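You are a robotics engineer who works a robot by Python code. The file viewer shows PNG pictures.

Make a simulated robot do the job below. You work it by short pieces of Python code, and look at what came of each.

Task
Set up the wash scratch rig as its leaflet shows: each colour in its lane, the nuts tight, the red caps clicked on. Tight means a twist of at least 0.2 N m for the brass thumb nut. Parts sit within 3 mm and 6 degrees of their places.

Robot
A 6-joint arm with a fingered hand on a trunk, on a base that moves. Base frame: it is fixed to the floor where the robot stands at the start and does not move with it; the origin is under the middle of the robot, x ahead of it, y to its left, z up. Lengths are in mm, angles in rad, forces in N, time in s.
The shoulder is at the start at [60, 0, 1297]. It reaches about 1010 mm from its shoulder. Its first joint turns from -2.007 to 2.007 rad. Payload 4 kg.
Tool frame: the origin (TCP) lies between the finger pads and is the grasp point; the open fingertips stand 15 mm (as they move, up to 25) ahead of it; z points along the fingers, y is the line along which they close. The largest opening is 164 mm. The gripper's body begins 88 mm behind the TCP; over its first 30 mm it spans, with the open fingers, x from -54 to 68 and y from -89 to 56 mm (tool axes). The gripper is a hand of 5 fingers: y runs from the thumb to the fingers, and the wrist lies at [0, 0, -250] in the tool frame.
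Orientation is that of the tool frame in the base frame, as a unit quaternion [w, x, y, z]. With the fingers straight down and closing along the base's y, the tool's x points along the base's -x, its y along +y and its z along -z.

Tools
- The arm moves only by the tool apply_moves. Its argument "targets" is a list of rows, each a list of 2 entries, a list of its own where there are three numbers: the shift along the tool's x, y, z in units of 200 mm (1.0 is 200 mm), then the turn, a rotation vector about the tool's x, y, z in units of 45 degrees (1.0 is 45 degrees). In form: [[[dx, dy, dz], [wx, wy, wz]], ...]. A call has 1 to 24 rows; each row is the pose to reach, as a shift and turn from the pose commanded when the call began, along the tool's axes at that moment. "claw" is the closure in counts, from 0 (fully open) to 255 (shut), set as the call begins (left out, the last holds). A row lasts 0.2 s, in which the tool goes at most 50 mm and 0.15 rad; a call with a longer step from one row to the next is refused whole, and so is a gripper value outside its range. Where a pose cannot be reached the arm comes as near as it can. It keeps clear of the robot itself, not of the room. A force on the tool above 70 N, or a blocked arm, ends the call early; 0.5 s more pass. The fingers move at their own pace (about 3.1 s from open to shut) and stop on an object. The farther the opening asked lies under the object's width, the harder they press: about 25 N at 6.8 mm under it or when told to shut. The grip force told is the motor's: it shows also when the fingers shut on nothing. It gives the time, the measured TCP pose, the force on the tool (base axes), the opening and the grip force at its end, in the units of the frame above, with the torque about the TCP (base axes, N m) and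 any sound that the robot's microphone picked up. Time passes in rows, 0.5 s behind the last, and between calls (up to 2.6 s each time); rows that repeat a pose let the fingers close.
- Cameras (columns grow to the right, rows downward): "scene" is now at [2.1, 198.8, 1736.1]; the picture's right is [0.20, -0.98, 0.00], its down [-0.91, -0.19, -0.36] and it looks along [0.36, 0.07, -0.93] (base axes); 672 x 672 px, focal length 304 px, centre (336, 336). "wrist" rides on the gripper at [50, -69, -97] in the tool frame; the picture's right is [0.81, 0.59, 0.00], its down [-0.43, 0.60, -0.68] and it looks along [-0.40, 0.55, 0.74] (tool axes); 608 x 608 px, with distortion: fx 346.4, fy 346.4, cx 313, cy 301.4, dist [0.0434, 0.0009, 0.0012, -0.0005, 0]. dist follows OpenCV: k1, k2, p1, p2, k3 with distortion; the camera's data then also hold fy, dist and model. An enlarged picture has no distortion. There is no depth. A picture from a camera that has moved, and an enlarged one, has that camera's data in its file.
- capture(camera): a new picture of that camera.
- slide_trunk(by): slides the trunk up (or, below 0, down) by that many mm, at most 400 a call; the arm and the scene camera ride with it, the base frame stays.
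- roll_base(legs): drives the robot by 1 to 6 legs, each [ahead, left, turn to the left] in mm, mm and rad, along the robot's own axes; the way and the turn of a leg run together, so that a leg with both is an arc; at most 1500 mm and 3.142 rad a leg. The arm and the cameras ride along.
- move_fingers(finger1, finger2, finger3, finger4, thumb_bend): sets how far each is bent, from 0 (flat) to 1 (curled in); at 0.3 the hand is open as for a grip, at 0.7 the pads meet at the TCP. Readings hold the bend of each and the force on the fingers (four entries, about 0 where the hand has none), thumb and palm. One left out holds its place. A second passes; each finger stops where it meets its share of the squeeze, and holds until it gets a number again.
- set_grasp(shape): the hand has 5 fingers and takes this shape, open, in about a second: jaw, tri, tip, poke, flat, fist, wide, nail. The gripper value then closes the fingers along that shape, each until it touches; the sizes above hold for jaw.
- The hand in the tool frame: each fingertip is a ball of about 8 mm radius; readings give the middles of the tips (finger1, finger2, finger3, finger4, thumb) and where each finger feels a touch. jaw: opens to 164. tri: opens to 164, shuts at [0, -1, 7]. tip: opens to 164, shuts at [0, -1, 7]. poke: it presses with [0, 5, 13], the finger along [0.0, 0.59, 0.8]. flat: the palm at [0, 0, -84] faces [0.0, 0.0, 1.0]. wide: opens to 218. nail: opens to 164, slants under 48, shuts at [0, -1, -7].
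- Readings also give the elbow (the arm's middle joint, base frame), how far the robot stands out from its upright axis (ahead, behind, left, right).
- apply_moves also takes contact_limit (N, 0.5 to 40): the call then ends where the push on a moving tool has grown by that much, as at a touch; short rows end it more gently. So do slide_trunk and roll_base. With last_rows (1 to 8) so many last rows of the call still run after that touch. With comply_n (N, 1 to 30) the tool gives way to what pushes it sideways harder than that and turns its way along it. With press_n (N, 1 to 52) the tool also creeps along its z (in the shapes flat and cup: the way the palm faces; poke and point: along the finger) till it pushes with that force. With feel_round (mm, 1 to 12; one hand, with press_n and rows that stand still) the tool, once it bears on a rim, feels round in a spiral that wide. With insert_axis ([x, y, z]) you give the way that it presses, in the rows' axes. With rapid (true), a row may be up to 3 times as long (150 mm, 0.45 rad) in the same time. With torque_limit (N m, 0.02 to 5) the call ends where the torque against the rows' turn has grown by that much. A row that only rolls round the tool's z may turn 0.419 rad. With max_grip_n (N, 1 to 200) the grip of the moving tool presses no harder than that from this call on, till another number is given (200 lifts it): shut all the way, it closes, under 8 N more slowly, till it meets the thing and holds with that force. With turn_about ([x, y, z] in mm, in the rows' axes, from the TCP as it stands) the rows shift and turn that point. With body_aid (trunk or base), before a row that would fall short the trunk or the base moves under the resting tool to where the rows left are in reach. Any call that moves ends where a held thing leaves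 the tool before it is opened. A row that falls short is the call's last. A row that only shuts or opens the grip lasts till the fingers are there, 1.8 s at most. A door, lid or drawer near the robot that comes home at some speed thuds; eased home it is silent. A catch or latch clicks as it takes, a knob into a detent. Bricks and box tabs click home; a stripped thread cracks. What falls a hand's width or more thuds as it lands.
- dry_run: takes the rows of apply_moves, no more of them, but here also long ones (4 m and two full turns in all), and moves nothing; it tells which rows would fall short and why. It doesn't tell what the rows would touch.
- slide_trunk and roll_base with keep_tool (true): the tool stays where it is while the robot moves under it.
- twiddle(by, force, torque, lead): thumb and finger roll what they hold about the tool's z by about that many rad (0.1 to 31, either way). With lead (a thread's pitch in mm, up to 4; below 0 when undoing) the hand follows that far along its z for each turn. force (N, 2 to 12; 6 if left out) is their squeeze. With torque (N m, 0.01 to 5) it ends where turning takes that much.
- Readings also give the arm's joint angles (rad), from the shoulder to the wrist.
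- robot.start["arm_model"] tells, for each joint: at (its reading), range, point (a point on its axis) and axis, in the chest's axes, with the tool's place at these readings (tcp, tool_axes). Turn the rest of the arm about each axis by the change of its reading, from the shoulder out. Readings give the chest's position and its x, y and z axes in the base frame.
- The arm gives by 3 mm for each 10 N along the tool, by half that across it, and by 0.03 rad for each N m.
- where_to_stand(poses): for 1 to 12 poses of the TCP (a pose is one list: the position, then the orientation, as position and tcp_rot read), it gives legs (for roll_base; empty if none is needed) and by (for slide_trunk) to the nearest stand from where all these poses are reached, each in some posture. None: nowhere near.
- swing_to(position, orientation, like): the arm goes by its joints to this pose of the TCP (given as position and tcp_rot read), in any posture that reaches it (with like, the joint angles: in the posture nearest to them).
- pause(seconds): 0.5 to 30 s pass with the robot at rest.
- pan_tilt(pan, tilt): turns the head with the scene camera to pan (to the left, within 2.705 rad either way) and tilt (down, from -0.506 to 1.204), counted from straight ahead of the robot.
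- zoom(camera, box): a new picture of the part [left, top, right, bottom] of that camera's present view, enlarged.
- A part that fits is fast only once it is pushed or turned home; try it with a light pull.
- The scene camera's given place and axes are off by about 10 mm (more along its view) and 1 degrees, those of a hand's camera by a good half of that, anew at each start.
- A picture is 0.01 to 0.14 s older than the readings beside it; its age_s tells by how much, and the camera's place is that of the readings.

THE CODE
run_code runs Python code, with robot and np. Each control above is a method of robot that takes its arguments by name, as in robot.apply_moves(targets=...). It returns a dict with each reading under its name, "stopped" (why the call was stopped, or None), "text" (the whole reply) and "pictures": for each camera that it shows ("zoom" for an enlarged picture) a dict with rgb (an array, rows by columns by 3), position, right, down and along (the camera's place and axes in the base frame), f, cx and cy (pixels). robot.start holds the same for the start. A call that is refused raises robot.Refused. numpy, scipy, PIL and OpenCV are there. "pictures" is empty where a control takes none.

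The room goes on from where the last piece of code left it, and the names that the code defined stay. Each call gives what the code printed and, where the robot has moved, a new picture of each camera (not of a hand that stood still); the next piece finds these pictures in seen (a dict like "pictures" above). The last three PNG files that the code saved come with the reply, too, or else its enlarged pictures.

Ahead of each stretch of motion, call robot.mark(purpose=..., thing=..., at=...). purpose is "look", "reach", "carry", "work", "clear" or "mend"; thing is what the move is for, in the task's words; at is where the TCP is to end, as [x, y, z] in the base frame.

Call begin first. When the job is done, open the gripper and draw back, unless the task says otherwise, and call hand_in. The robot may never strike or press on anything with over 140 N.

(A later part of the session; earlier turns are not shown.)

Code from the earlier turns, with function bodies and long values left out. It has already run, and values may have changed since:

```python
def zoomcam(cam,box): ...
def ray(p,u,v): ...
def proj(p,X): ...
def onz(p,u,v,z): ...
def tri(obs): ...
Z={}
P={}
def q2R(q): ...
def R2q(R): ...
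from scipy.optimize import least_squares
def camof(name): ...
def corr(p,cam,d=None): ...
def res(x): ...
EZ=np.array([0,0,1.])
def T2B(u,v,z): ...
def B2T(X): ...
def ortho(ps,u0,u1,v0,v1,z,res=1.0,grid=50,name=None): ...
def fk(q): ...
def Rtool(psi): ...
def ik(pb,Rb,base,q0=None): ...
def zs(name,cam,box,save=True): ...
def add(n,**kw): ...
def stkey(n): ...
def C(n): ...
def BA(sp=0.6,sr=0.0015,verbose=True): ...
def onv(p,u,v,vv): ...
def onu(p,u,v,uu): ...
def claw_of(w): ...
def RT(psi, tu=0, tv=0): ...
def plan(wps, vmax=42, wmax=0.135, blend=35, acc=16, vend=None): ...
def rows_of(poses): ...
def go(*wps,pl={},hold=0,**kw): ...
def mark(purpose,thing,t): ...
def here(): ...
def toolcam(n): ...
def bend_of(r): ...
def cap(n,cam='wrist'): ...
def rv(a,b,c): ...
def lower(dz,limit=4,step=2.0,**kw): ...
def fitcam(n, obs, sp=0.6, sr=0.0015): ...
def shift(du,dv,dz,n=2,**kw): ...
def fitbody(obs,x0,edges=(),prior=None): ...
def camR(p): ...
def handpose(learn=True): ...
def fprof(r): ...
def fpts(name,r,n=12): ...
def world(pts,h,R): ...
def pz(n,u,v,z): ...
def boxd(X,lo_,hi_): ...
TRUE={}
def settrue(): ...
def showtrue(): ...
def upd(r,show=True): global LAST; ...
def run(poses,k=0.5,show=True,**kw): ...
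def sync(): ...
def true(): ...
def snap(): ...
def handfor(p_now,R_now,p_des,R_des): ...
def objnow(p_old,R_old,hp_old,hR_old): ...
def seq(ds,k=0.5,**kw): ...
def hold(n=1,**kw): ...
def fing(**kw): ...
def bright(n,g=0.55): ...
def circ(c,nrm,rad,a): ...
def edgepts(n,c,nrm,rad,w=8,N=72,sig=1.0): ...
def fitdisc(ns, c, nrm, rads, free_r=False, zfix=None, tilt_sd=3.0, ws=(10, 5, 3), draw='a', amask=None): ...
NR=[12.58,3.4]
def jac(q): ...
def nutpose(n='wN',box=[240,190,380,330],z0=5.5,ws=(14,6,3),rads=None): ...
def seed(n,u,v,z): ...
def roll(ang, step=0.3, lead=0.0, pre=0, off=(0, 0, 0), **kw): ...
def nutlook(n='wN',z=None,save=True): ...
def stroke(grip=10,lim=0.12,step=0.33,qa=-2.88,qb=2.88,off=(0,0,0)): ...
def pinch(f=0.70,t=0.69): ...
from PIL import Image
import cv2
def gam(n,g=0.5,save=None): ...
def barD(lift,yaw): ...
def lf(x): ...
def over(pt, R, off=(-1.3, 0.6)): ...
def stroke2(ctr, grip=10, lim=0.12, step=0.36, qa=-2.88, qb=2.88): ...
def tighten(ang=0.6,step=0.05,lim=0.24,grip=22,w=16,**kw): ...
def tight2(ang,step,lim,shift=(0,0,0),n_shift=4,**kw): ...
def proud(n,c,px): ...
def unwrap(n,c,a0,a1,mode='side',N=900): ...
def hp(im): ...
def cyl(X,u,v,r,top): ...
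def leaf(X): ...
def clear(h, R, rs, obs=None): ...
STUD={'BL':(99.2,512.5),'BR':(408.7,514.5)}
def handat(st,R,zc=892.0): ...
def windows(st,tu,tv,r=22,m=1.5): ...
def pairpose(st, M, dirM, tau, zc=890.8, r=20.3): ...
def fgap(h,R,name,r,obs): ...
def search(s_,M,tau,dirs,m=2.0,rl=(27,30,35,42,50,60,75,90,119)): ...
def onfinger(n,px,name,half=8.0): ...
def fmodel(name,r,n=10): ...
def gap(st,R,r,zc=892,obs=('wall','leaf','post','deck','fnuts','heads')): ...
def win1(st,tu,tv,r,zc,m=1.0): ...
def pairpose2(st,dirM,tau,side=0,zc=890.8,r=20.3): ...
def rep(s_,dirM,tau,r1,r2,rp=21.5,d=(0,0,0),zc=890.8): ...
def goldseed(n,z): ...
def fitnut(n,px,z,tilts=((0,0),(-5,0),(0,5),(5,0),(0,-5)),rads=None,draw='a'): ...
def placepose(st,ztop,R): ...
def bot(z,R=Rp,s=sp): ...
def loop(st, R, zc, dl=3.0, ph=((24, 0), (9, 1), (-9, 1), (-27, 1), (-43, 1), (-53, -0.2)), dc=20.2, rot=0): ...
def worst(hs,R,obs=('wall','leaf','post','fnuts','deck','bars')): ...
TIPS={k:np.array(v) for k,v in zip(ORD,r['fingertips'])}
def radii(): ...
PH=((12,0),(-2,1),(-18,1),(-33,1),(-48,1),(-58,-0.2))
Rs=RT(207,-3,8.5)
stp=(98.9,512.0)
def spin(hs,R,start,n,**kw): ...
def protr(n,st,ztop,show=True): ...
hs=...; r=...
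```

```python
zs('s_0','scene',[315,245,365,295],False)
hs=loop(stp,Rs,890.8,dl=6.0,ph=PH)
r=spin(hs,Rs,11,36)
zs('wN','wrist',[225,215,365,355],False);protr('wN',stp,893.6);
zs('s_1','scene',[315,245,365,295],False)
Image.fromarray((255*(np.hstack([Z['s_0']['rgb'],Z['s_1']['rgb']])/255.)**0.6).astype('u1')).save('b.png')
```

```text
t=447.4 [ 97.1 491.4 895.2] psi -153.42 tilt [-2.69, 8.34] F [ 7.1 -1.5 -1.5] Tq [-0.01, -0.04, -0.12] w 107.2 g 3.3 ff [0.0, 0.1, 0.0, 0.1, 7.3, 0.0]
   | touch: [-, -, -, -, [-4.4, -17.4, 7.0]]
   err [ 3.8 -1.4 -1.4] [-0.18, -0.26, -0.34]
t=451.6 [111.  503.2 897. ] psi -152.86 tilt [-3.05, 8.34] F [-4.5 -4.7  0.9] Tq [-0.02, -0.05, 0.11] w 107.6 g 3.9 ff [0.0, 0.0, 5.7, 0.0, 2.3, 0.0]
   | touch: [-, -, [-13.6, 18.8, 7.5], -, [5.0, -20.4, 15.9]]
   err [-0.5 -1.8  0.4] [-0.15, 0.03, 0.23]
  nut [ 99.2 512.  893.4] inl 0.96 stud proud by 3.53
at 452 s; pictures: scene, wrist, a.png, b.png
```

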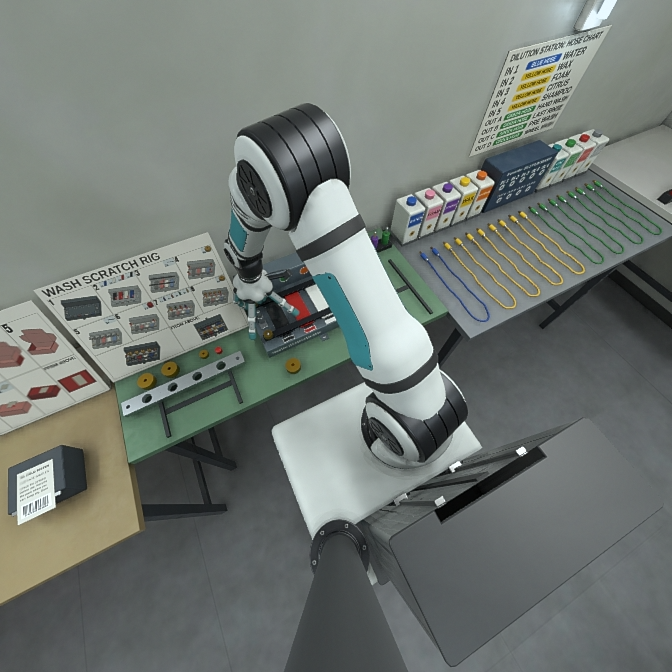

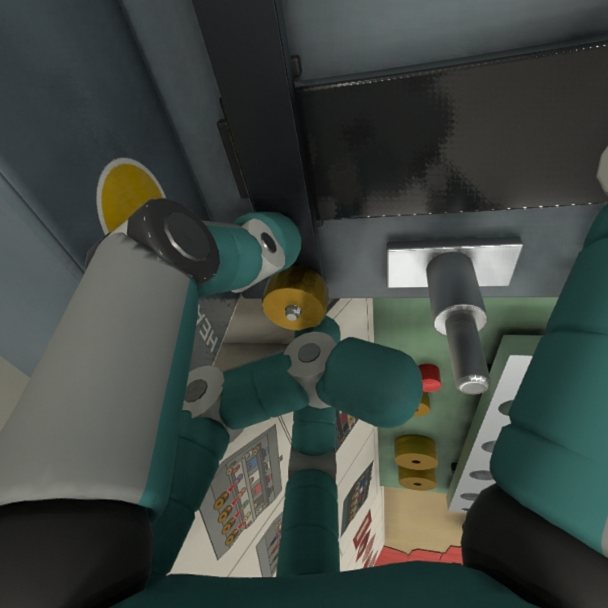

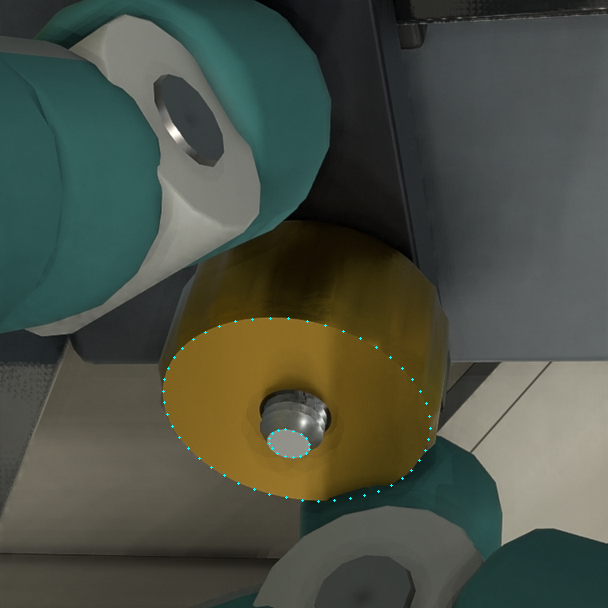

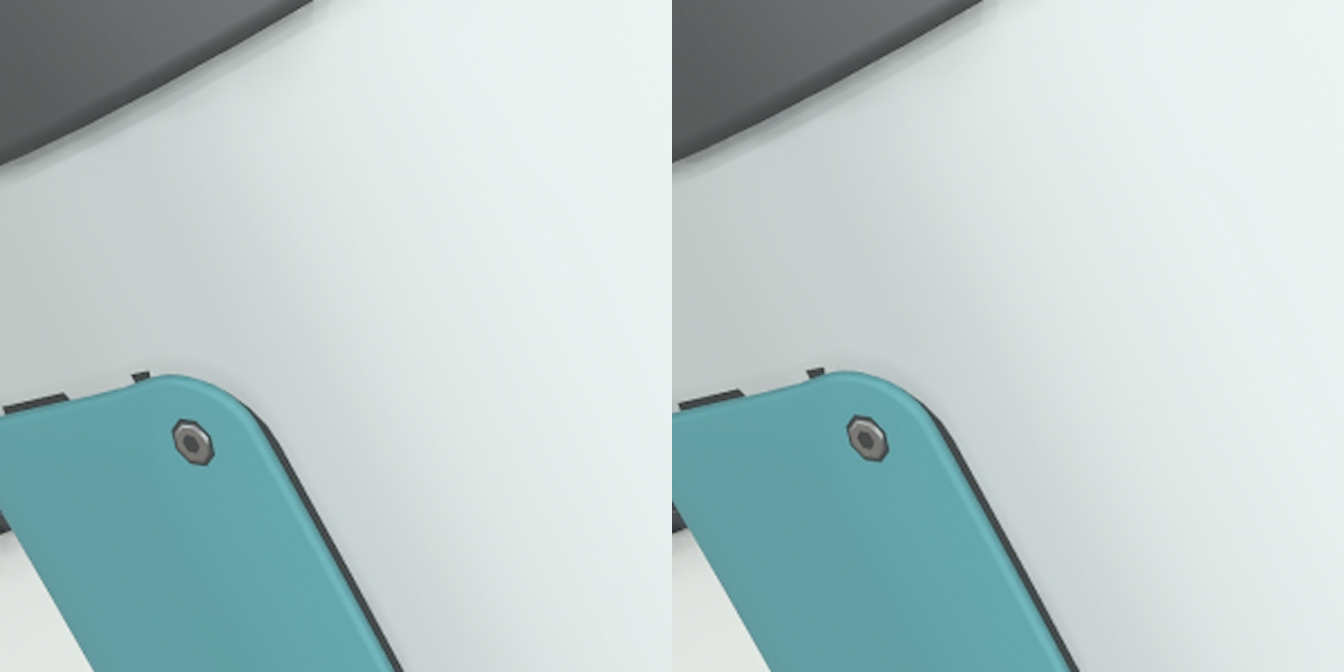

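```python
hs=loop(stp,Rs,891.4,dl=6.0,ph=PH)
ps=[(T2B(*hs[(11+i)%12]),Rs) for i in range(12)]+[(T2B(*((hs[0]+hs[-1])/2+[0,-1,1.5])),Rs)]
r=run(ps,k=0.3);print(r['fingertips'])
zs('wN','wrist',[225,205,365,345],False);protr('wN',stp,893.2);
```

```text
t=454.8 [103.9 508.9 899.8] psi -153.03 tilt [-3.18, 8.39] F [-1.7 -0.1 -0.8] Tq [0.02, 0.0, 0.02] w 107.6 g 1.0 ff [0.0, 0.1, 1.6, 0.0, 0.0, 0.1]
   | touch: [-, -, [-12.4, 13.1, 7.5], -, -]
   err [0.3 1.  1.1] [-0.11, 0.19, 0.06]
[[119.2, -37.4, -17.1], [68.5, 94.6, -10.9], [-16.0, 18.5, 6.7], [20.2, 6.9, -46.9], [0.2, -20.8, 6.3]]
  nut [ 98.5 511.7 893.4] inl 0.93 stud proud by 3.74
at 455 s; pictures: scene, wrist, a.png
```

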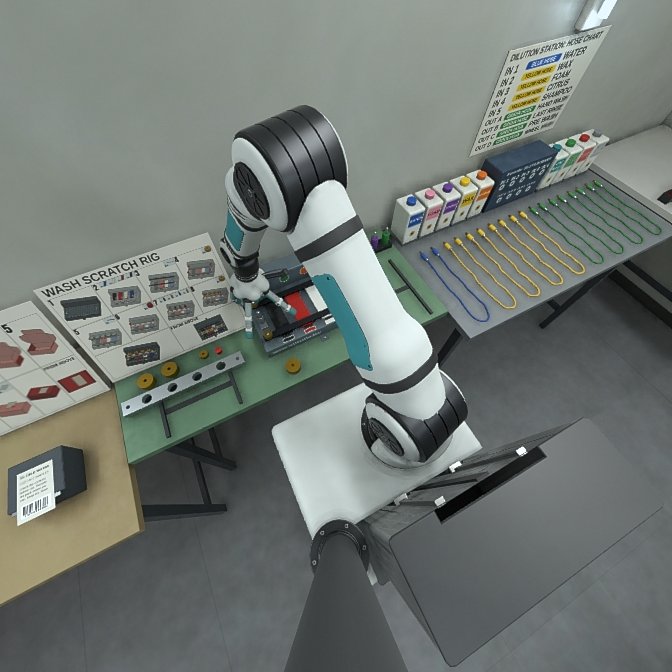

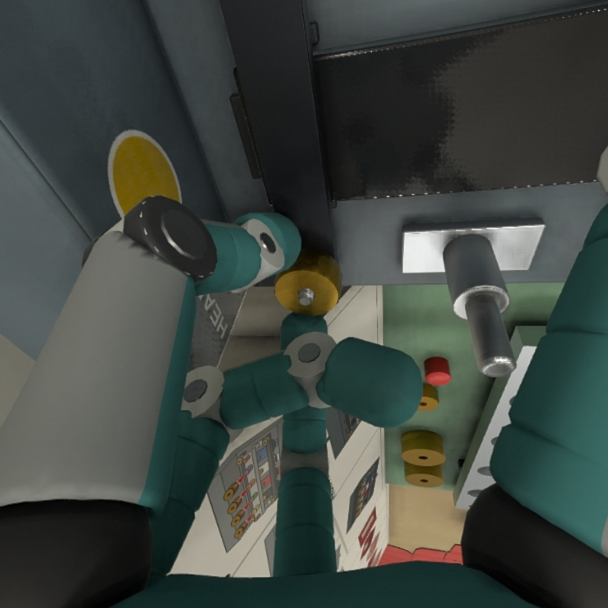

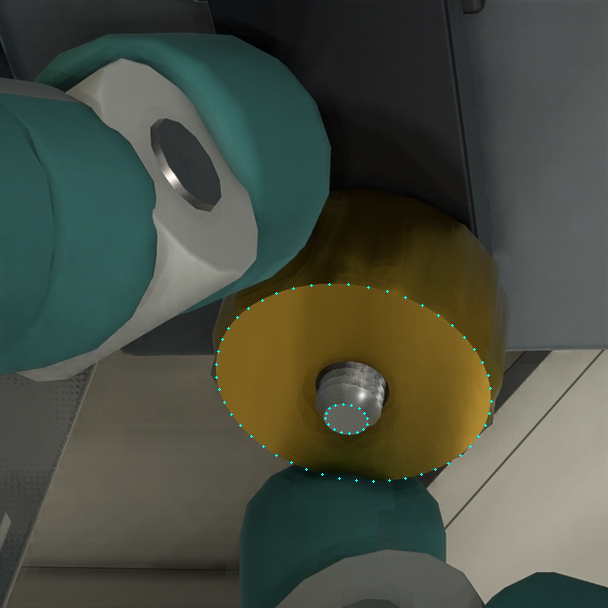

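```python
mark('clear','rear-left thumb nut',(102,503,945))
r=go((102.5,508.5,912),(100,500,948),pl=dict(vmax=18,acc=8,vend=16,blend=8),max_grip_n=9)
mark('reach','thumb nut',(-96.2,449.3,838.5))
fing(finger2=0.615,finger3=0.615,thumb_bend=0.62)
t=over([-97.2,449.3,832],RT(193))
r=go((40,455,955),(t[0]+8,t[1]-4,930,193),(t[0],t[1],900),(t[0],t[1],862),pl=dict(vmax=24,acc=8,vend=6,blend=30));print(r['fingertips'])
zs('wN','wrist',[250,190,370,310],False)
c,nn=fitdisc('wN',seed('wN',*goldseed('wN',0),832),EZ,NR,ws=(16,8,3),tilt_sd=0.3);print(TRUE['R'].T@(c-TRUE['p']))
```

```text
t=456.1 [ 99.3 501.5 947.5] psi -153.05 tilt [-3.09, 8.52] F [ 0.2  0.7 -0.7] Tq [0.0, -0.02, 0.03] w 107.6 g 0.1 ff [0.1, 0.0, 0.0, 0.1, 0.1, 0.0]
   err [-0.7  1.5 -0.5] [0.08, 0.01, 0.02]
t=457.3 [ 98.8 501.2 947.4] psi -153.05 tilt [-3.1, 8.49] F [-0.3 -1.4  0.1] Tq [0.0, 0.0, 0.0] w 107.1 g 0.1 ff [0.0, 0.0, 0.0, 0.1, 0.1, 0.0]
   | mean force: [-0.15, -0.06, -0.24]
   tips [[119.2, -37.4, -17.1], [60.0, 82.3, 0.5], [-15.7, 20.6, 7.7], [20.2, 6.9, -46.9], [-0.3, -24.8, 7.4]] [0.0, 0.21, 0.61, 1.0, 0.62]
t=460.6 [-96.  450.  861.2] psi -167.27 tilt [0.25, 0.25] F [ 0.3  0.1 -0.9] Tq [0.0, -0.02, 0.01] w 107.1 g 0.1 ff [0.0, 0.1, 0.0, 0.0, 0.0, 0.0]
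   err [ 0.3  1.9 -0.8] [0.25, -0.25, -0.27]
[[119.2, -37.4, -17.1], [22.7, 32.3, 10.5], [-15.7, 20.6, 7.7], [20.2, 6.9, -46.9], [-0.3, -24.8, 7.4]]
  disc [-96.9 449.3 831.9] lean [-0.0, -0.0] r [12.58, 3.4] inl 0.99
[ 0.6  1.2 29.3]
at 461 s; pictures: scene, wrist, a.png
```

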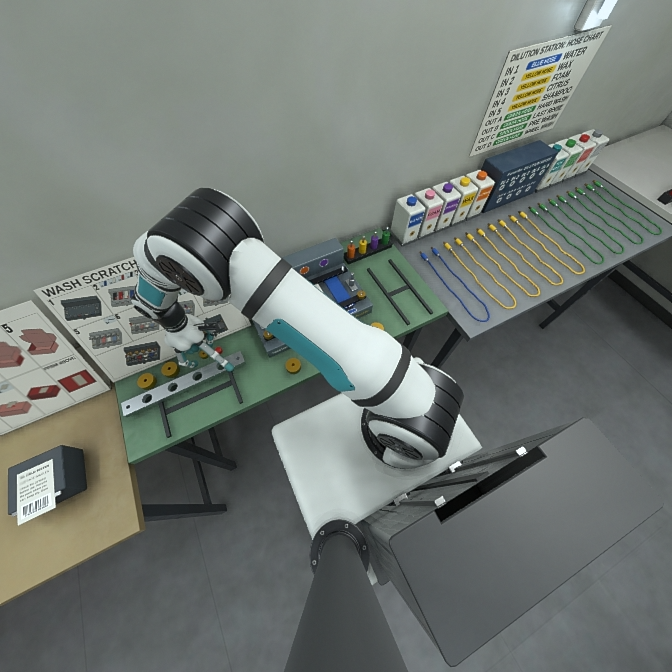

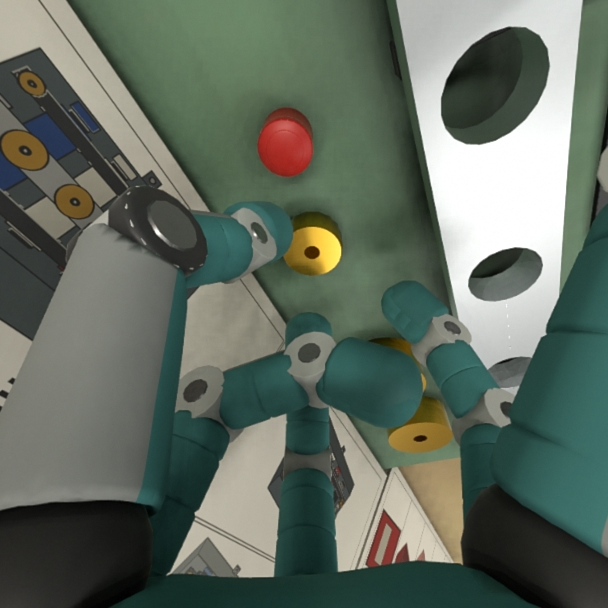

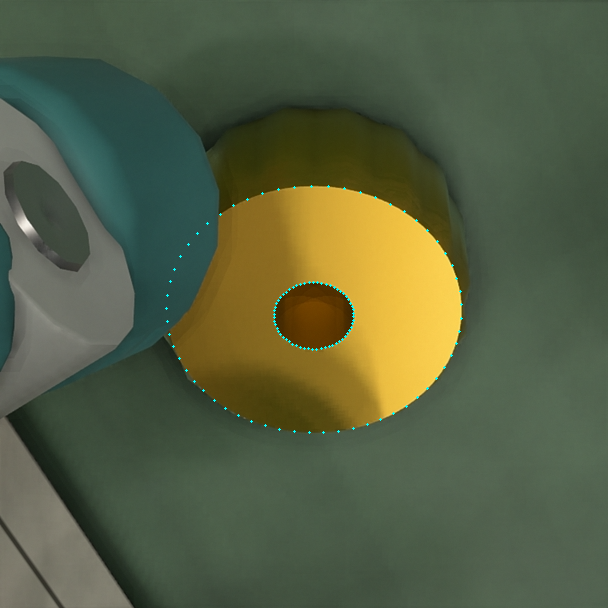

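```python
t=over(B2T(c),RT(193),(-1.3,1.6))
r=go((t[0],t[1],848),(t[0],t[1],838.2),pl=dict(vmax=5,acc=4,blend=3),contact_limit=3);print(r['fingertips'])
r=fing(thumb_bend=0.663,finger2=0.70,finger3=0.70);print(r.get('touch'))
zs('wN','wrist',[240,190,380,330],False)
c,nn=fitnut('wN',goldseed('wN',0),832)
```

```text
t=462.1 [-95.5 449.  838.2] psi -167.31 tilt [0.27, 0.13] F [ 0.5 -0.3  0.1] Tq [0.01, -0.02, 0.0] w 107.1 g 0.0 ff [0.1, 0.0, 0.1, 0.1, 0.0, 0.0]
   err [-0.4  0.6  0. ] [0.0, -0.15, -0.18]
[[119.2, -37.4, -17.1], [15.7, 21.4, 6.8], [-15.7, 20.6, 7.7], [20.2, 6.9, -46.9], [-0.3, -24.8, 7.4]]
t=463.4 [-95.4 448.9 838.8] psi -167.30 tilt [0.25, 0.15] F [ 0.3 -0.5  1.2] Tq [0.01, 0.01, -0.01] w 108.0 g 2.5 ff [0.0, 1.2, 1.4, 0.0, 2.8, 0.0]
   | mean force: [0.08, -0.2, 0.3]
   | touch: [-, [8.5, 13.5, 6.8], [-9.3, 12.5, 8.5], -, [-0.9, -10.4, 7.3]]
   tips [[119.2, -37.4, -17.1], [13.4, 17.8, 6.7], [-12.4, 17.9, 7.6], [20.2, 6.9, -46.9], [0.6, -16.3, 6.5]] [0.0, 0.62, 0.63, 1.0, 0.66]
[None, [8.5, 13.5, 6.8], [-9.3, 12.5, 8.5], None, [-0.9, -10.4, 7.3]]
  disc [-98.9 448.2 832.4] lean [-1.0, -0.2] r [12.58, 3.4] inl 0.96
  in tool [-0.1  3.6  6.3] [-0.2  0.7]
at 463 s; pictures: scene, wrist, a.png
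```

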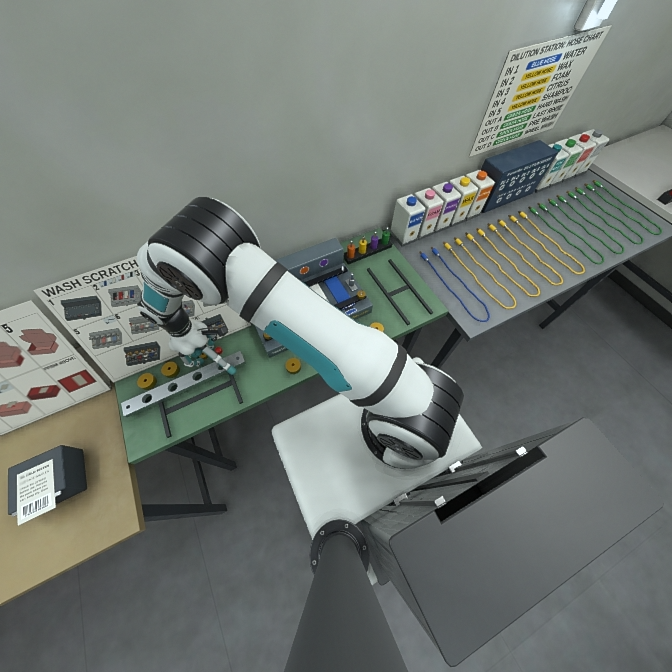

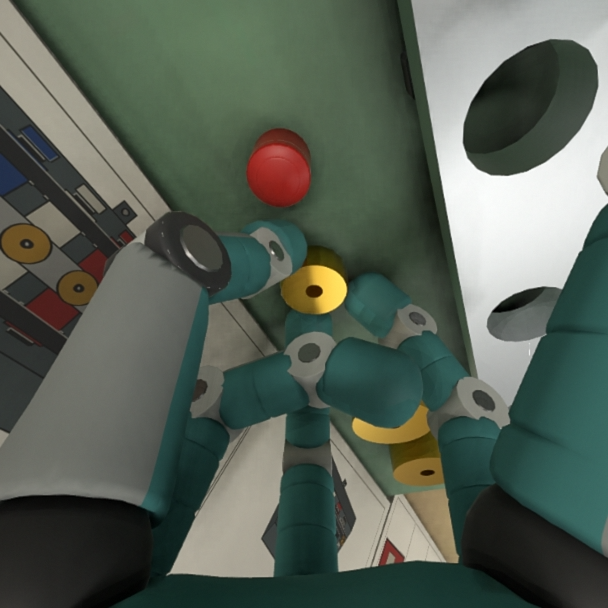

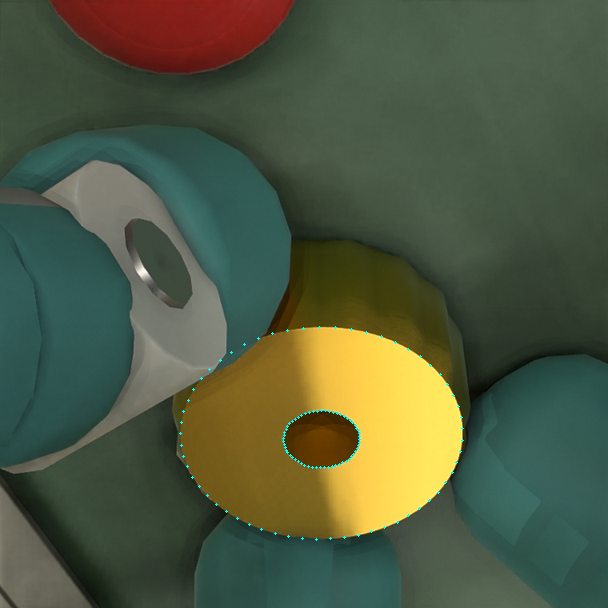

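```python
mark('carry','thumb nut',(408.7,514.5,904))
sync()
r=seq([(0,0,0),(0,0,0.5),(0,0,2),(0,0,5)],k=0);print(r['fingertips'])
zs('wN','wrist',[240,190,380,330],False)
c,nn=fitnut('wN',goldseed('wN',0),true()[2]-7)
```

```text
t=464.5 [-96.5 448.5 843.8] psi -167.26 tilt [0.26, 0.14] F [-0.3  0.5 -0.5] Tq [0.0, 0.01, 0.0] w 107.9 g 2.7 ff [0.0, 1.3, 1.6, 0.1, 2.7, 0.1]
   | touch: [-, [9.3, 14.3, 8.1], [-9.0, 12.7, 7.7], -, [-0.9, -10.4, 6.1]]
   err [-1.1 -0.4 -0. ] [-0.0, -0.01, 0.04]
[[119.2, -37.4, -17.1], [14.0, 18.2, 8.0], [-12.4, 17.9, 7.6], [20.2, 6.9, -46.9], [0.3, -16.1, 5.7]]
  disc [-100.6  447.7  837.8] lean [-5.8, -0.4] r [12.58, 3.4] inl 0.93
  in tool [-0.2  4.2  6. ] [-1.   5.5]
at 465 s; pictures: scene, wrist, a.png
```

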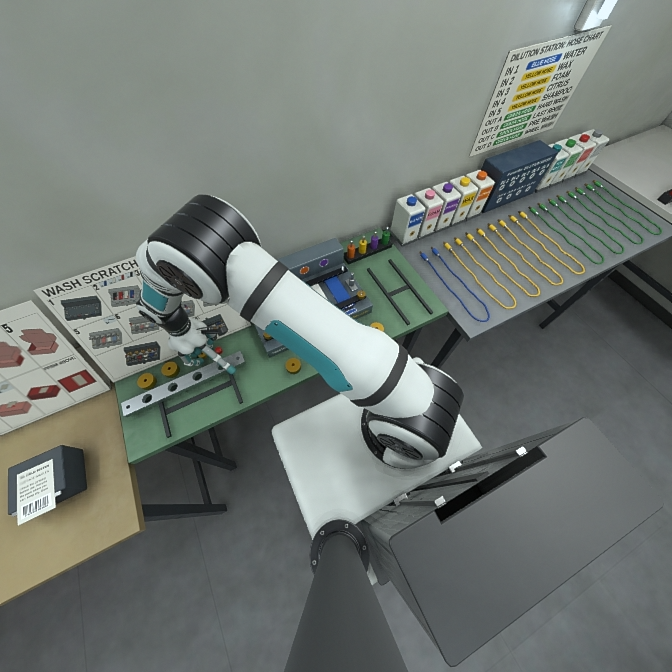

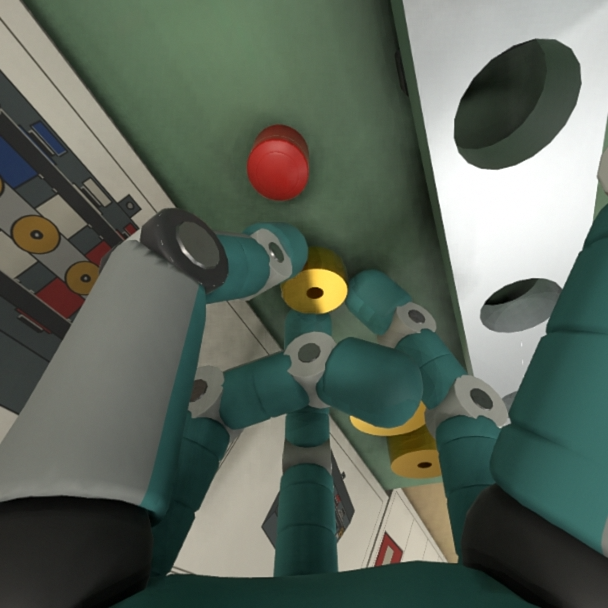

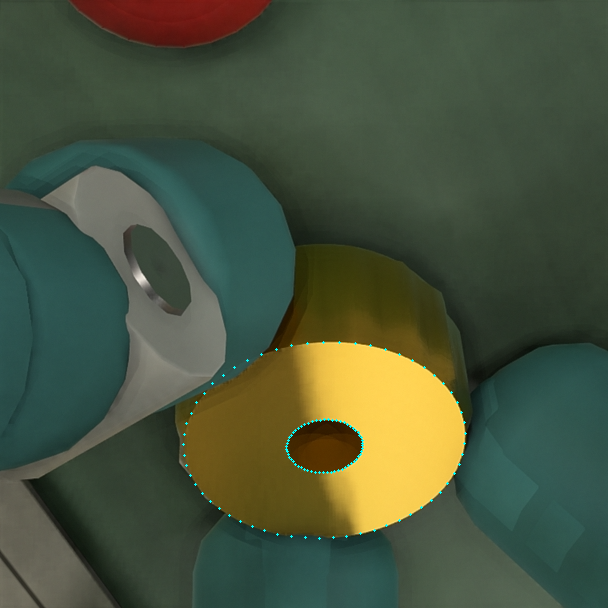

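```python
pn=TRUE['R'].T@(c-TRUE['p']);an=TRUE['R'].T@nn
Rp=RT(198,-6,0.3);print(np.degrees(B2T(Rp@an)))
print(clear(placepose(STUD['BR'],896,Rp),Rp,dict(f1=119,f4=-1,f2=27,f3=27,th=20),['wall','heads','post','fnuts']))
h=placepose(STUD['BR'],931,Rp);print(h)
r=go((-96,447,900),(20,455,962),(h[0]-40,h[1]-15,960,Rp),(h[0],h[1],952),tuple(h),pl=dict(vmax=36,acc=9,vend=6,blend=35));print(r['fingertips'])
zs('wN','wrist',[235,170,395,330],False)
q=proj(C('wN'),TRUE['p']+TRUE['R']@pn)[0]
c,nn=fitnut('wN',q,(TRUE['p']+TRUE['R']@pn)[2])
```

```text
[ 0.5 -1.  57.3]
{'wall': (-0.4, 'f4'), 'heads': (35.5, 'th'), 'post': (17.1, 'f2'), 'fnuts': (62.3, 'f1')}
[413.4 515.6 936.5]
t=469.7 [412.4 515.4 934.5] psi -161.69 tilt [-5.95, 0.32] F [-0.6 -0.3 -1.1] Tq [0.02, -0.03, -0.02] w 107.9 g 2.9 ff [0.0, 1.4, 1.7, 0.1, 2.6, 0.0]
   | touch: [-, [8.1, 13.5, 8.7], [-10.1, 12.6, 7.6], -, [-0.5, -9.5, 6.3]]
   err [-1.  -0.2 -2. ] [0.04, -0.05, 0.21]
[[119.2, -37.4, -17.1], [14.0, 18.2, 8.0], [-14.3, 17.9, 8.2], [20.2, 6.9, -46.9], [0.3, -16.1, 5.7]]
  disc [407.3 514.6 928.7] lean [0.5, -1.0] r [12.58, 3.4] inl 0.96
  in tool [-0.5  4.5  6.3] [-1.1  5.4]
at 470 s; pictures: scene, wrist, a.png
```

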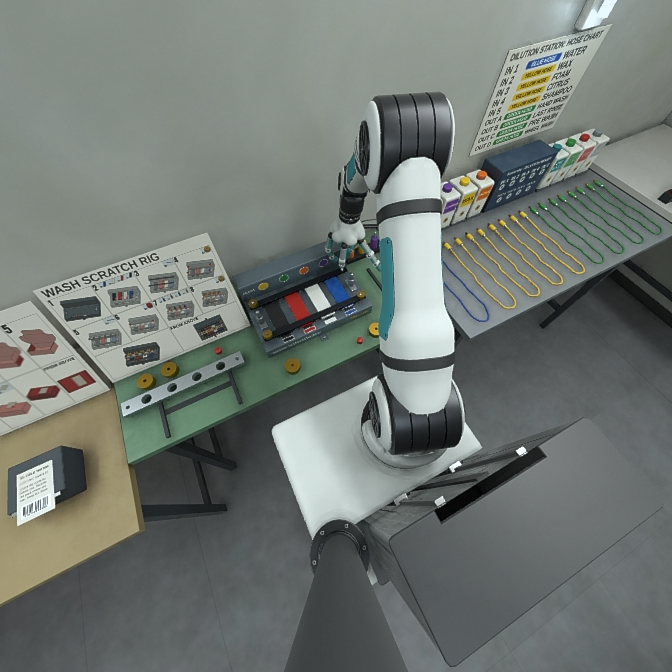

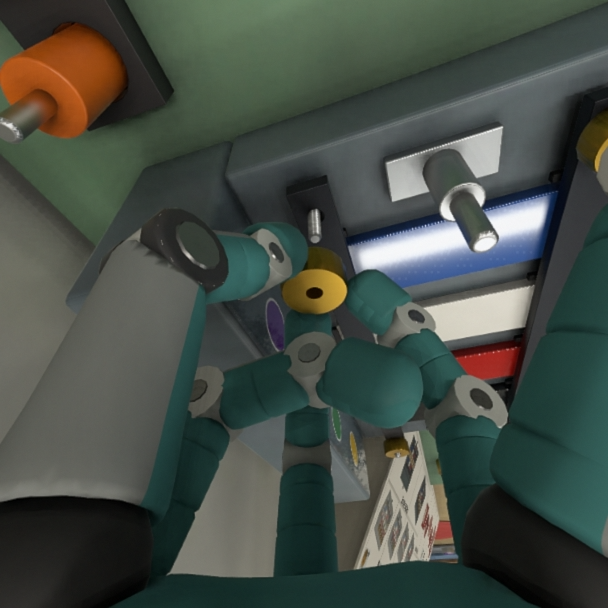

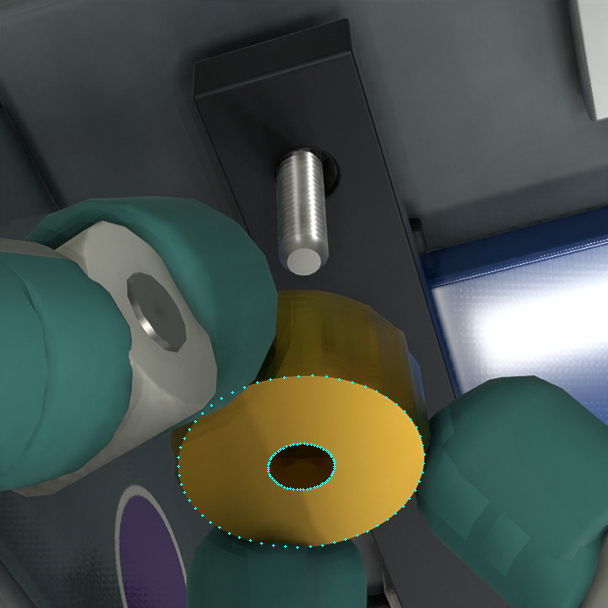

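```python
zs('wA','wrist',[435,190,535,290],False)
cp,_=fitdisc('wA',seed('wA',304,312,924),EZ,[3.3],ws=(10,5,3),zfix=(924,0.1),tilt_sd=0.02,free_r=True,draw='b')
pp=proj(C('wA'),cp)[0];print(pp,B2T(P['postR']))
def bias(obs):
    # shift of the picture's frame that makes known points fit
    f=lambda d:np.r_[np.concatenate([proj(C(n),T2B(*(np.array(X)+d)))[0]-px for n,px,X in obs]),d*0.3]
    so=least_squares(f,np.zeros(3));print('  bias',so.x,so.fun);return so.x
b=bias([('wN',np.array([303,261.]),(408.7,514.5,896.6)),('wA',pp,(409.2,452.9,924))])
print(pz('wN',303,261,896.6))
```

```text
disc [408.5 450.4 924. ] lean [0.0, -0.0] r [3.73] inl 0.49
[308.8 321.1] [409.2 452.9 924. ]
  bias [ 1.  -1.8  1.8] [ 0.1 -0.8 -0.   0.4  0.3 -0.5  0.5]
[408.3 513.1 896.6]
at 470 s; pictures: b.png
```

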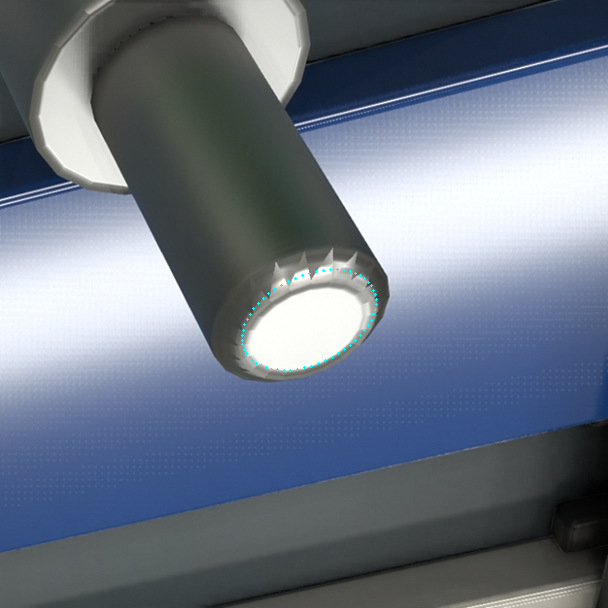

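```python
b=bias([('wN',np.array([303,261.]),(408.7,514.5,896.6)),('wA',np.array([306,329.]),(409.2,452.9,924))])
sp=np.array([408.7,514.5,896.6])+b;print(sp)
pn=TRUE['R'].T@(c-TRUE['p']);an=TRUE['R'].T@nn;pb=pn-12.7*an
Rp=RT(198,-5.5,2.0)
def bot(z): return np.array([sp[0],sp[1],z])-B2T(Rp@pb)
print(np.degrees(B2T(Rp@an)),clear(bot(885.5)-b,Rp,dict(f1=119,f4=-1,f2=27,f3=27,th=20),['wall','post']))
r=go((*bot(sp[2]+2.5),Rp),pl=dict(vmax=8,acc=5),contact_limit=3)
print('bottom now',true()+B2T(TRUE['R']@pb))
```

```text
bias [ 0.6 -1.6  1.8] [-0.   2.4  0.  -1.2  0.2 -0.5  0.5]
[409.3 512.9 898.4]
[ 0.  -2.7 57.2] {'wall': (2.0, 'f4'), 'post': (15.7, 'f2')}
t=470.8 [415.7 513.3 917.4] psi -161.89 tilt [-5.64, 1.62] F [0.1 0.8 0.1] Tq [0.0, 0.01, 0.02] w 107.9 g 3.1 ff [0.0, 1.3, 1.7, 0.0, 2.6, 0.1]
   | touch: [-, [8.3, 14.5, 7.5], [-9.4, 12.9, 8.1], -, [-1.2, -9.3, 5.6]]
   err [ 1.4  0.3 -2.1] [-0.38, 0.14, -0.01]
bottom now [410.6 513.1 898.8]
at 471 s; pictures: scene, wrist
```

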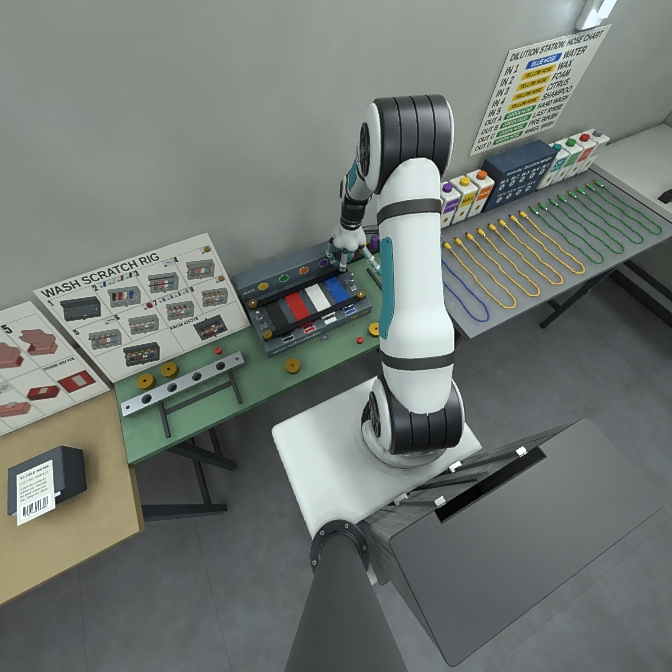

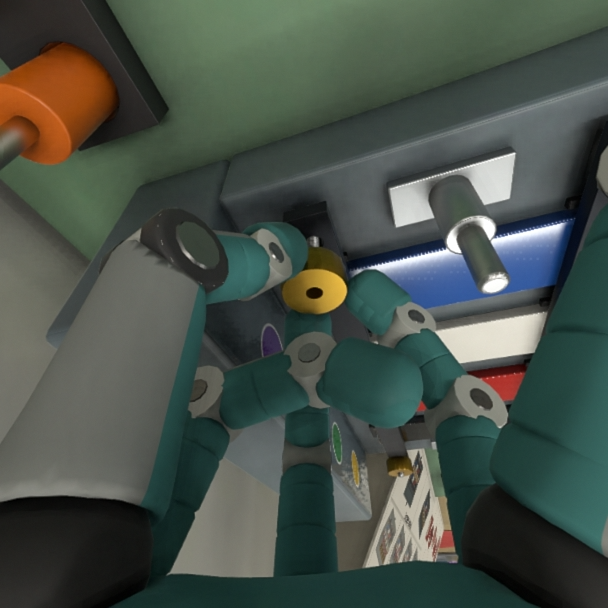

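```python
r=go((*(bot(sp[2]+0.3)-[0.3,0,0]),Rp),(*(bot(sp[2]-11)-[0.3,0,0]),Rp),pl=dict(vmax=3,acc=3,blend=0.7),contact_limit=2.5)
print('bottom now',true()+B2T(TRUE['R']@pb),r['fingertips'])
zs('wN','wrist',[240,190,380,330])
```

```text
t=472.2 [413.5 514.4 906. ] psi -161.90 tilt [-5.47, 1.98] F [-0.1  0.4 -0.8] Tq [-0.01, 0.03, 0.0] w 107.9 g 2.7 ff [0.0, 1.3, 1.8, 0.1, 2.6, 0.0]
   | touch: [-, [7.9, 14.0, 8.1], [-10.2, 13.8, 7.6], -, [0.0, -10.2, 6.0]]
   err [-0.6  1.4 -0. ] [-0.02, -0.03, -0.04]
bottom now [408.5 514.3 887.4] [[119.2, -37.4, -17.1], [14.0, 18.2, 8.0], [-14.3, 17.9, 8.2], [20.2, 6.9, -46.9], [0.3, -16.1, 5.7]]
at 472 s; pictures: scene, wrist, wN.png
```

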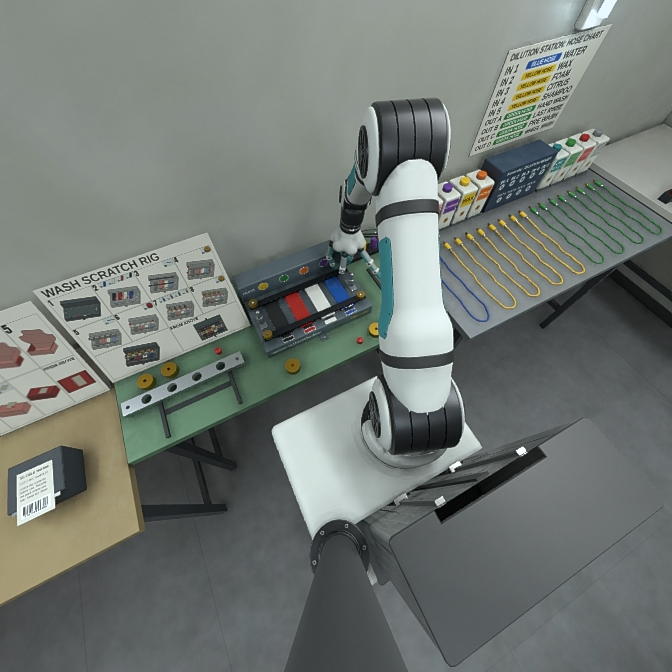

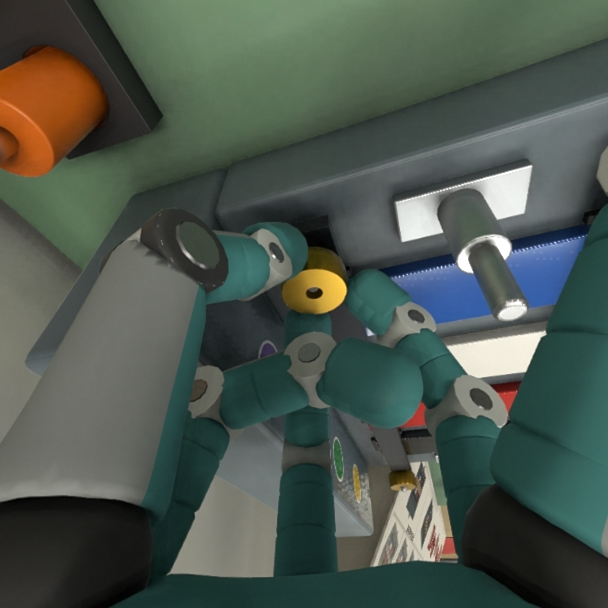

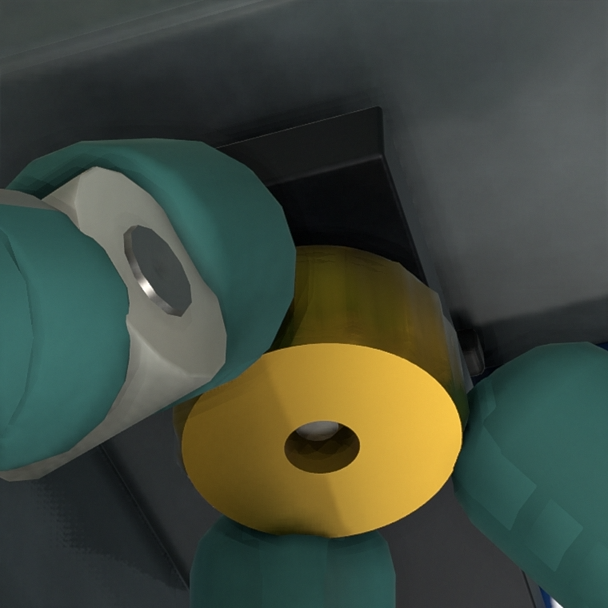

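```python
mark('work','rear-right thumb nut',(412,512,898))
r=fing(thumb_bend=0.645,finger2=0,finger3=0.612)
r=upd(robot.pause(seconds=3.0));print(r['fingertips'],r['bend'])
zs('wN','wrist',[240,190,380,330],False);h_,c=protr('wN',(408.8,513.8),897.5)
TIPS['th']=np.array([-0.3,-19.8,6.5]);TIPS['f3']=np.array([-15.5,21.6,7.5])
for PH_ in (((12,0),(-2,1),(-18,1),(-33,1),(-48,1),(-58,-0.2)),((26,0),(10,1),(-9,1),(-28,1),(-47,1),(-58,-0.2))):
  for psi in (190,196,202):
    for tu,tv in ((-3,7),(-3,9)):
        R=RT(psi,tu,tv);hs=loop(STUD['BR'],R,891,dl=6,ph=PH_);print(psi,tu,tv,worst(hs,R,('wall','post','fnuts','deck','bars')),np.round([B2T(R@TIPS[k])[2]+hs[0,2] for k in ('th','f3')],1))
```

```text
t=473.5 [413.5 514.4 906.3] psi -161.90 tilt [-5.47, 1.99] F [-0.1  0.4 -0.3] Tq [0.02, 0.0, 0.02] w 107.3 g 0.1 ff [0.0, 0.0, 0.1, 0.1, 0.0, 0.0]
   | mean force: [0.0, 0.11, -0.19]
   tips [[119.2, -37.4, -17.1], [24.4, 33.2, 12.0], [-16.4, 20.5, 7.2], [20.2, 6.9, -46.9], [-0.3, -20.1, 7.4]] [0.0, 0.53, 0.61, 1.0, 0.64]
t=476.5 [413.4 514.3 906.3] psi -161.90 tilt [-5.47, 1.98] F [0.3 0.2 0.1] Tq [-0.02, 0.01, 0.02] w 107.3 g 0.0 ff [0.0, 0.0, 0.1, 0.1, 0.0, 0.0]
   | mean force: [0.08, 0.04, -0.11]
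[[119.2, -37.4, -17.1], [57.6, 79.0, 3.0], [-16.4, 20.5, 7.2], [20.2, 6.9, -46.9], [-0.3, -20.1, 7.4]] [0.0, 0.24, 0.61, 1.0, 0.64]
  nut [408.4 514.4 896.7] inl 0.99 stud proud by 0.17
190 -3 7 {'wall': (5.4, 'f4'), 'post': (7.8, 'f4'), 'fnuts': (23.0, 'f1'), 'deck': (12.3, 'f3'), 'bars': (0.7, 'th')} [889.9 892.1]
190 -3 9 {'wall': (7.2, 'f4'), 'post': (6.2, 'f4'), 'fnuts': (21.4, 'f1'), 'deck': (12.5, 'f3'), 'bars': (0.5, 'th')} [889.8 892.2]
196 -3 7 {'wall': (5.2, 'f4'), 'post': (8.7, 'f4'), 'fnuts': (34.5, 'f1'), 'deck': (12.1, 'f3'), 'bars': (0.9, 'th')} [890.2 891.8]
196 -3 9 {'wall': (7.0, 'f4'), 'post': (7.0, 'f4'), 'fnuts': (33.1, 'f1'), 'deck': (12.1, 'f3'), 'bars': (0.9, 'th')} [890.1 891.9]
202 -3 7 {'wall': (5.1, 'f4'), 'post': (7.1, 'f4'), 'fnuts': (26.5, 'f2'), 'deck': (11.8, 'f3'), 'bars': (1.2, 'th')} [890.4 891.6]
202 -3 9 {'wall': (6.9, 'f4'), 'post': (5.4, 'f4'), 'fnuts': (24.7, 'f2'), 'deck': (11.8, 'f3'), 'bars': (1.2, 'th')} [890.5 891.5]
190 -3 7 {'wall': (1.4, 'f4'), 'post': (7.8, 'f4'), 'fnuts': (23.2, 'f1'), 'deck': (12.3, 'f3'), 'bars': (0.7, 'th')} [889.9 892.1]
190 -3 9 {'wall': (3.1, 'f4'), 'post': (6.2, 'f4'), 'fnuts': (21.4, 'f1'), 'deck': (12.5, 'f3'), 'bars': (0.5, 'th')} [889.8 892.2]
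196 -3 7 {'wall': (1.4, 'f4'), 'post': (8.7, 'f4'), 'fnuts': (34.6, 'f1'), 'deck': (12.1, 'f3'), 'bars': (0.9, 'th')} [890.2 891.8]
196 -3 9 {'wall': (3.0, 'f4'), 'post': (7.0, 'f4'), 'fnuts': (33.1, 'f1'), 'deck': (12.1, 'f3'), 'bars': (0.9, 'th')} [890.1 891.9]
202 -3 7 {'wall': (1.3, 'f4'), 'post': (7.1, 'f4'), 'fnuts': (26.7, 'f2'), 'deck': (11.8, 'f3'), 'bars': (1.2, 'th')} [890.4 891.6]
202 -3 9 {'wall': (3.0, 'f4'), 'post': (5.4, 'f4'), 'fnuts': (24.8, 'f2'), 'deck': (11.8, 'f3'), 'bars': (1.2, 'th')} [890.5 891.5]
at 476 s; pictures: scene, wrist, a.png
```

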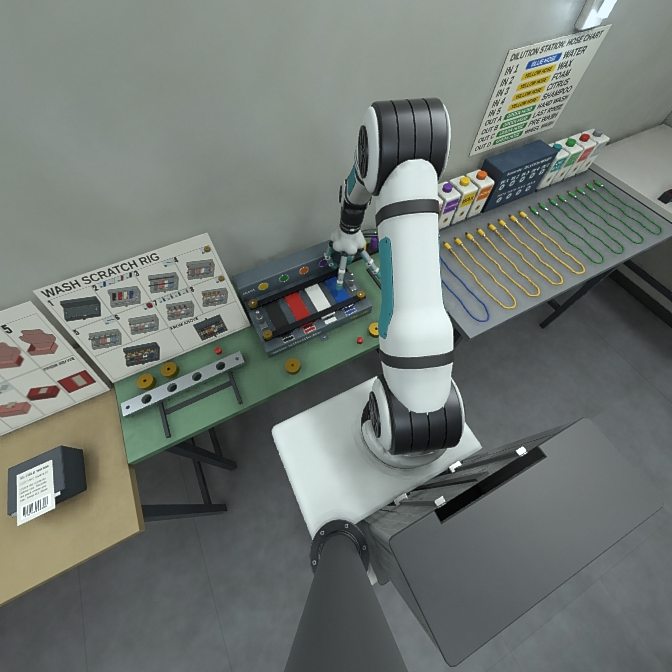

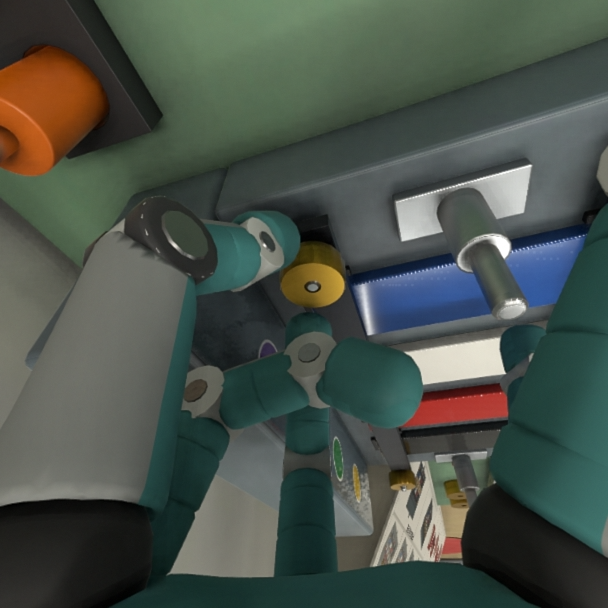

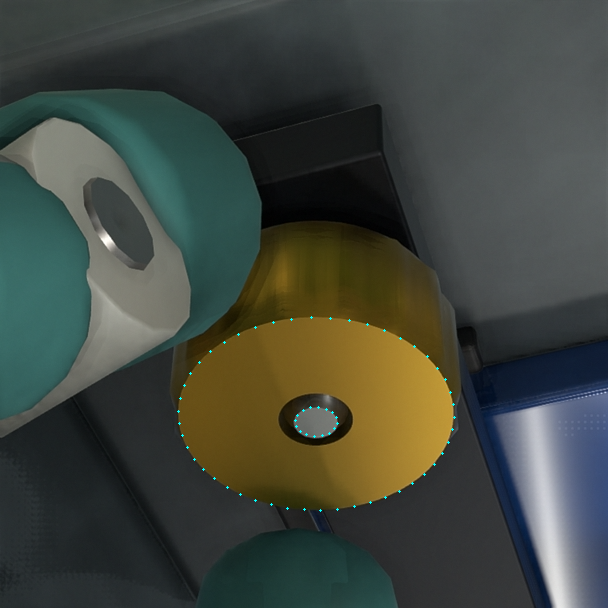

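```python
PH2=((19,0),(4,1),(-13,1),(-30,1),(-47,1),(-58,-0.2))
Rs2=RT(196,-1,9);stR=(408.8,514.0)
hs=loop(stR,Rs2,893.0,dl=6,ph=PH2);print(worst(hs,Rs2,('wall','post','fnuts','deck','bars')))
mid=(hs[0]+hs[-1])/2
r=go((*mid,Rs2),pl=dict(vmax=7,acc=7),max_grip_n=16)
r=spin(hs,Rs2,0,23)
hs=loop(stR,Rs2,892.5,dl=6,ph=PH2)
if not r['stopped']: r=spin(hs,Rs2,11,24)
print(r['fingertips'])
zs('wN','wrist',[225,215,365,355],False);protr('wN',stR,895.3);
```

```text
{'wall': (6.6, 'f4'), 'post': (8.7, 'f4'), 'fnuts': (33.8, 'f1'), 'deck': (13.4, 'f3'), 'bars': (3.6, 'th')}
t=477.4 [411.9 511.2 897.8] psi -164.17 tilt [-1.15, 9.19] F [ 0.4 -0.8 -0.2] Tq [0.01, -0.02, -0.02] w 107.3 g 0.1 ff [0.1, 0.1, 0.1, 0.1, 0.0, 0.0]
   err [-0.6 -1.  -1. ] [0.19, 0.16, -0.05]
t=482.5 [417.8 505.5 897.7] psi -163.77 tilt [-1.17, 8.86] F [-2.7 -0.9 -0.3] Tq [0.0, 0.01, 0.08] w 107.3 g 2.0 ff [0.1, 0.0, 4.2, 0.0, 0.0, 0.1]
   | touch: [-, -, [-15.3, 17.4, 6.4], -, -]
   err [-2.1 -0.6 -1. ] [-0.13, 0.12, 0.35]
t=487.9 [418.9 506.1 898.4] psi -164.14 tilt [-1.1, 9.13] F [-2.3  0.5 -1. ] Tq [-0.01, -0.02, 0.04] w 107.6 g 1.2 ff [0.1, 0.0, 2.6, 0.0, 0.0, 0.1]
   | touch: [-, -, [-17.4, 16.9, 6.6], -, -]
   err [-1.   0.   0.2] [0.13, 0.11, -0.01]
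[[119.2, -37.4, -17.1], [69.1, 95.0, -10.2], [-20.3, 23.2, 7.4], [20.2, 6.9, -46.9], [0.8, -19.5, 5.2]]
  nut [409.4 515.  895.2] inl 0.96 stud proud by 1.52
at 488 s; pictures: scene, wrist, a.png
```

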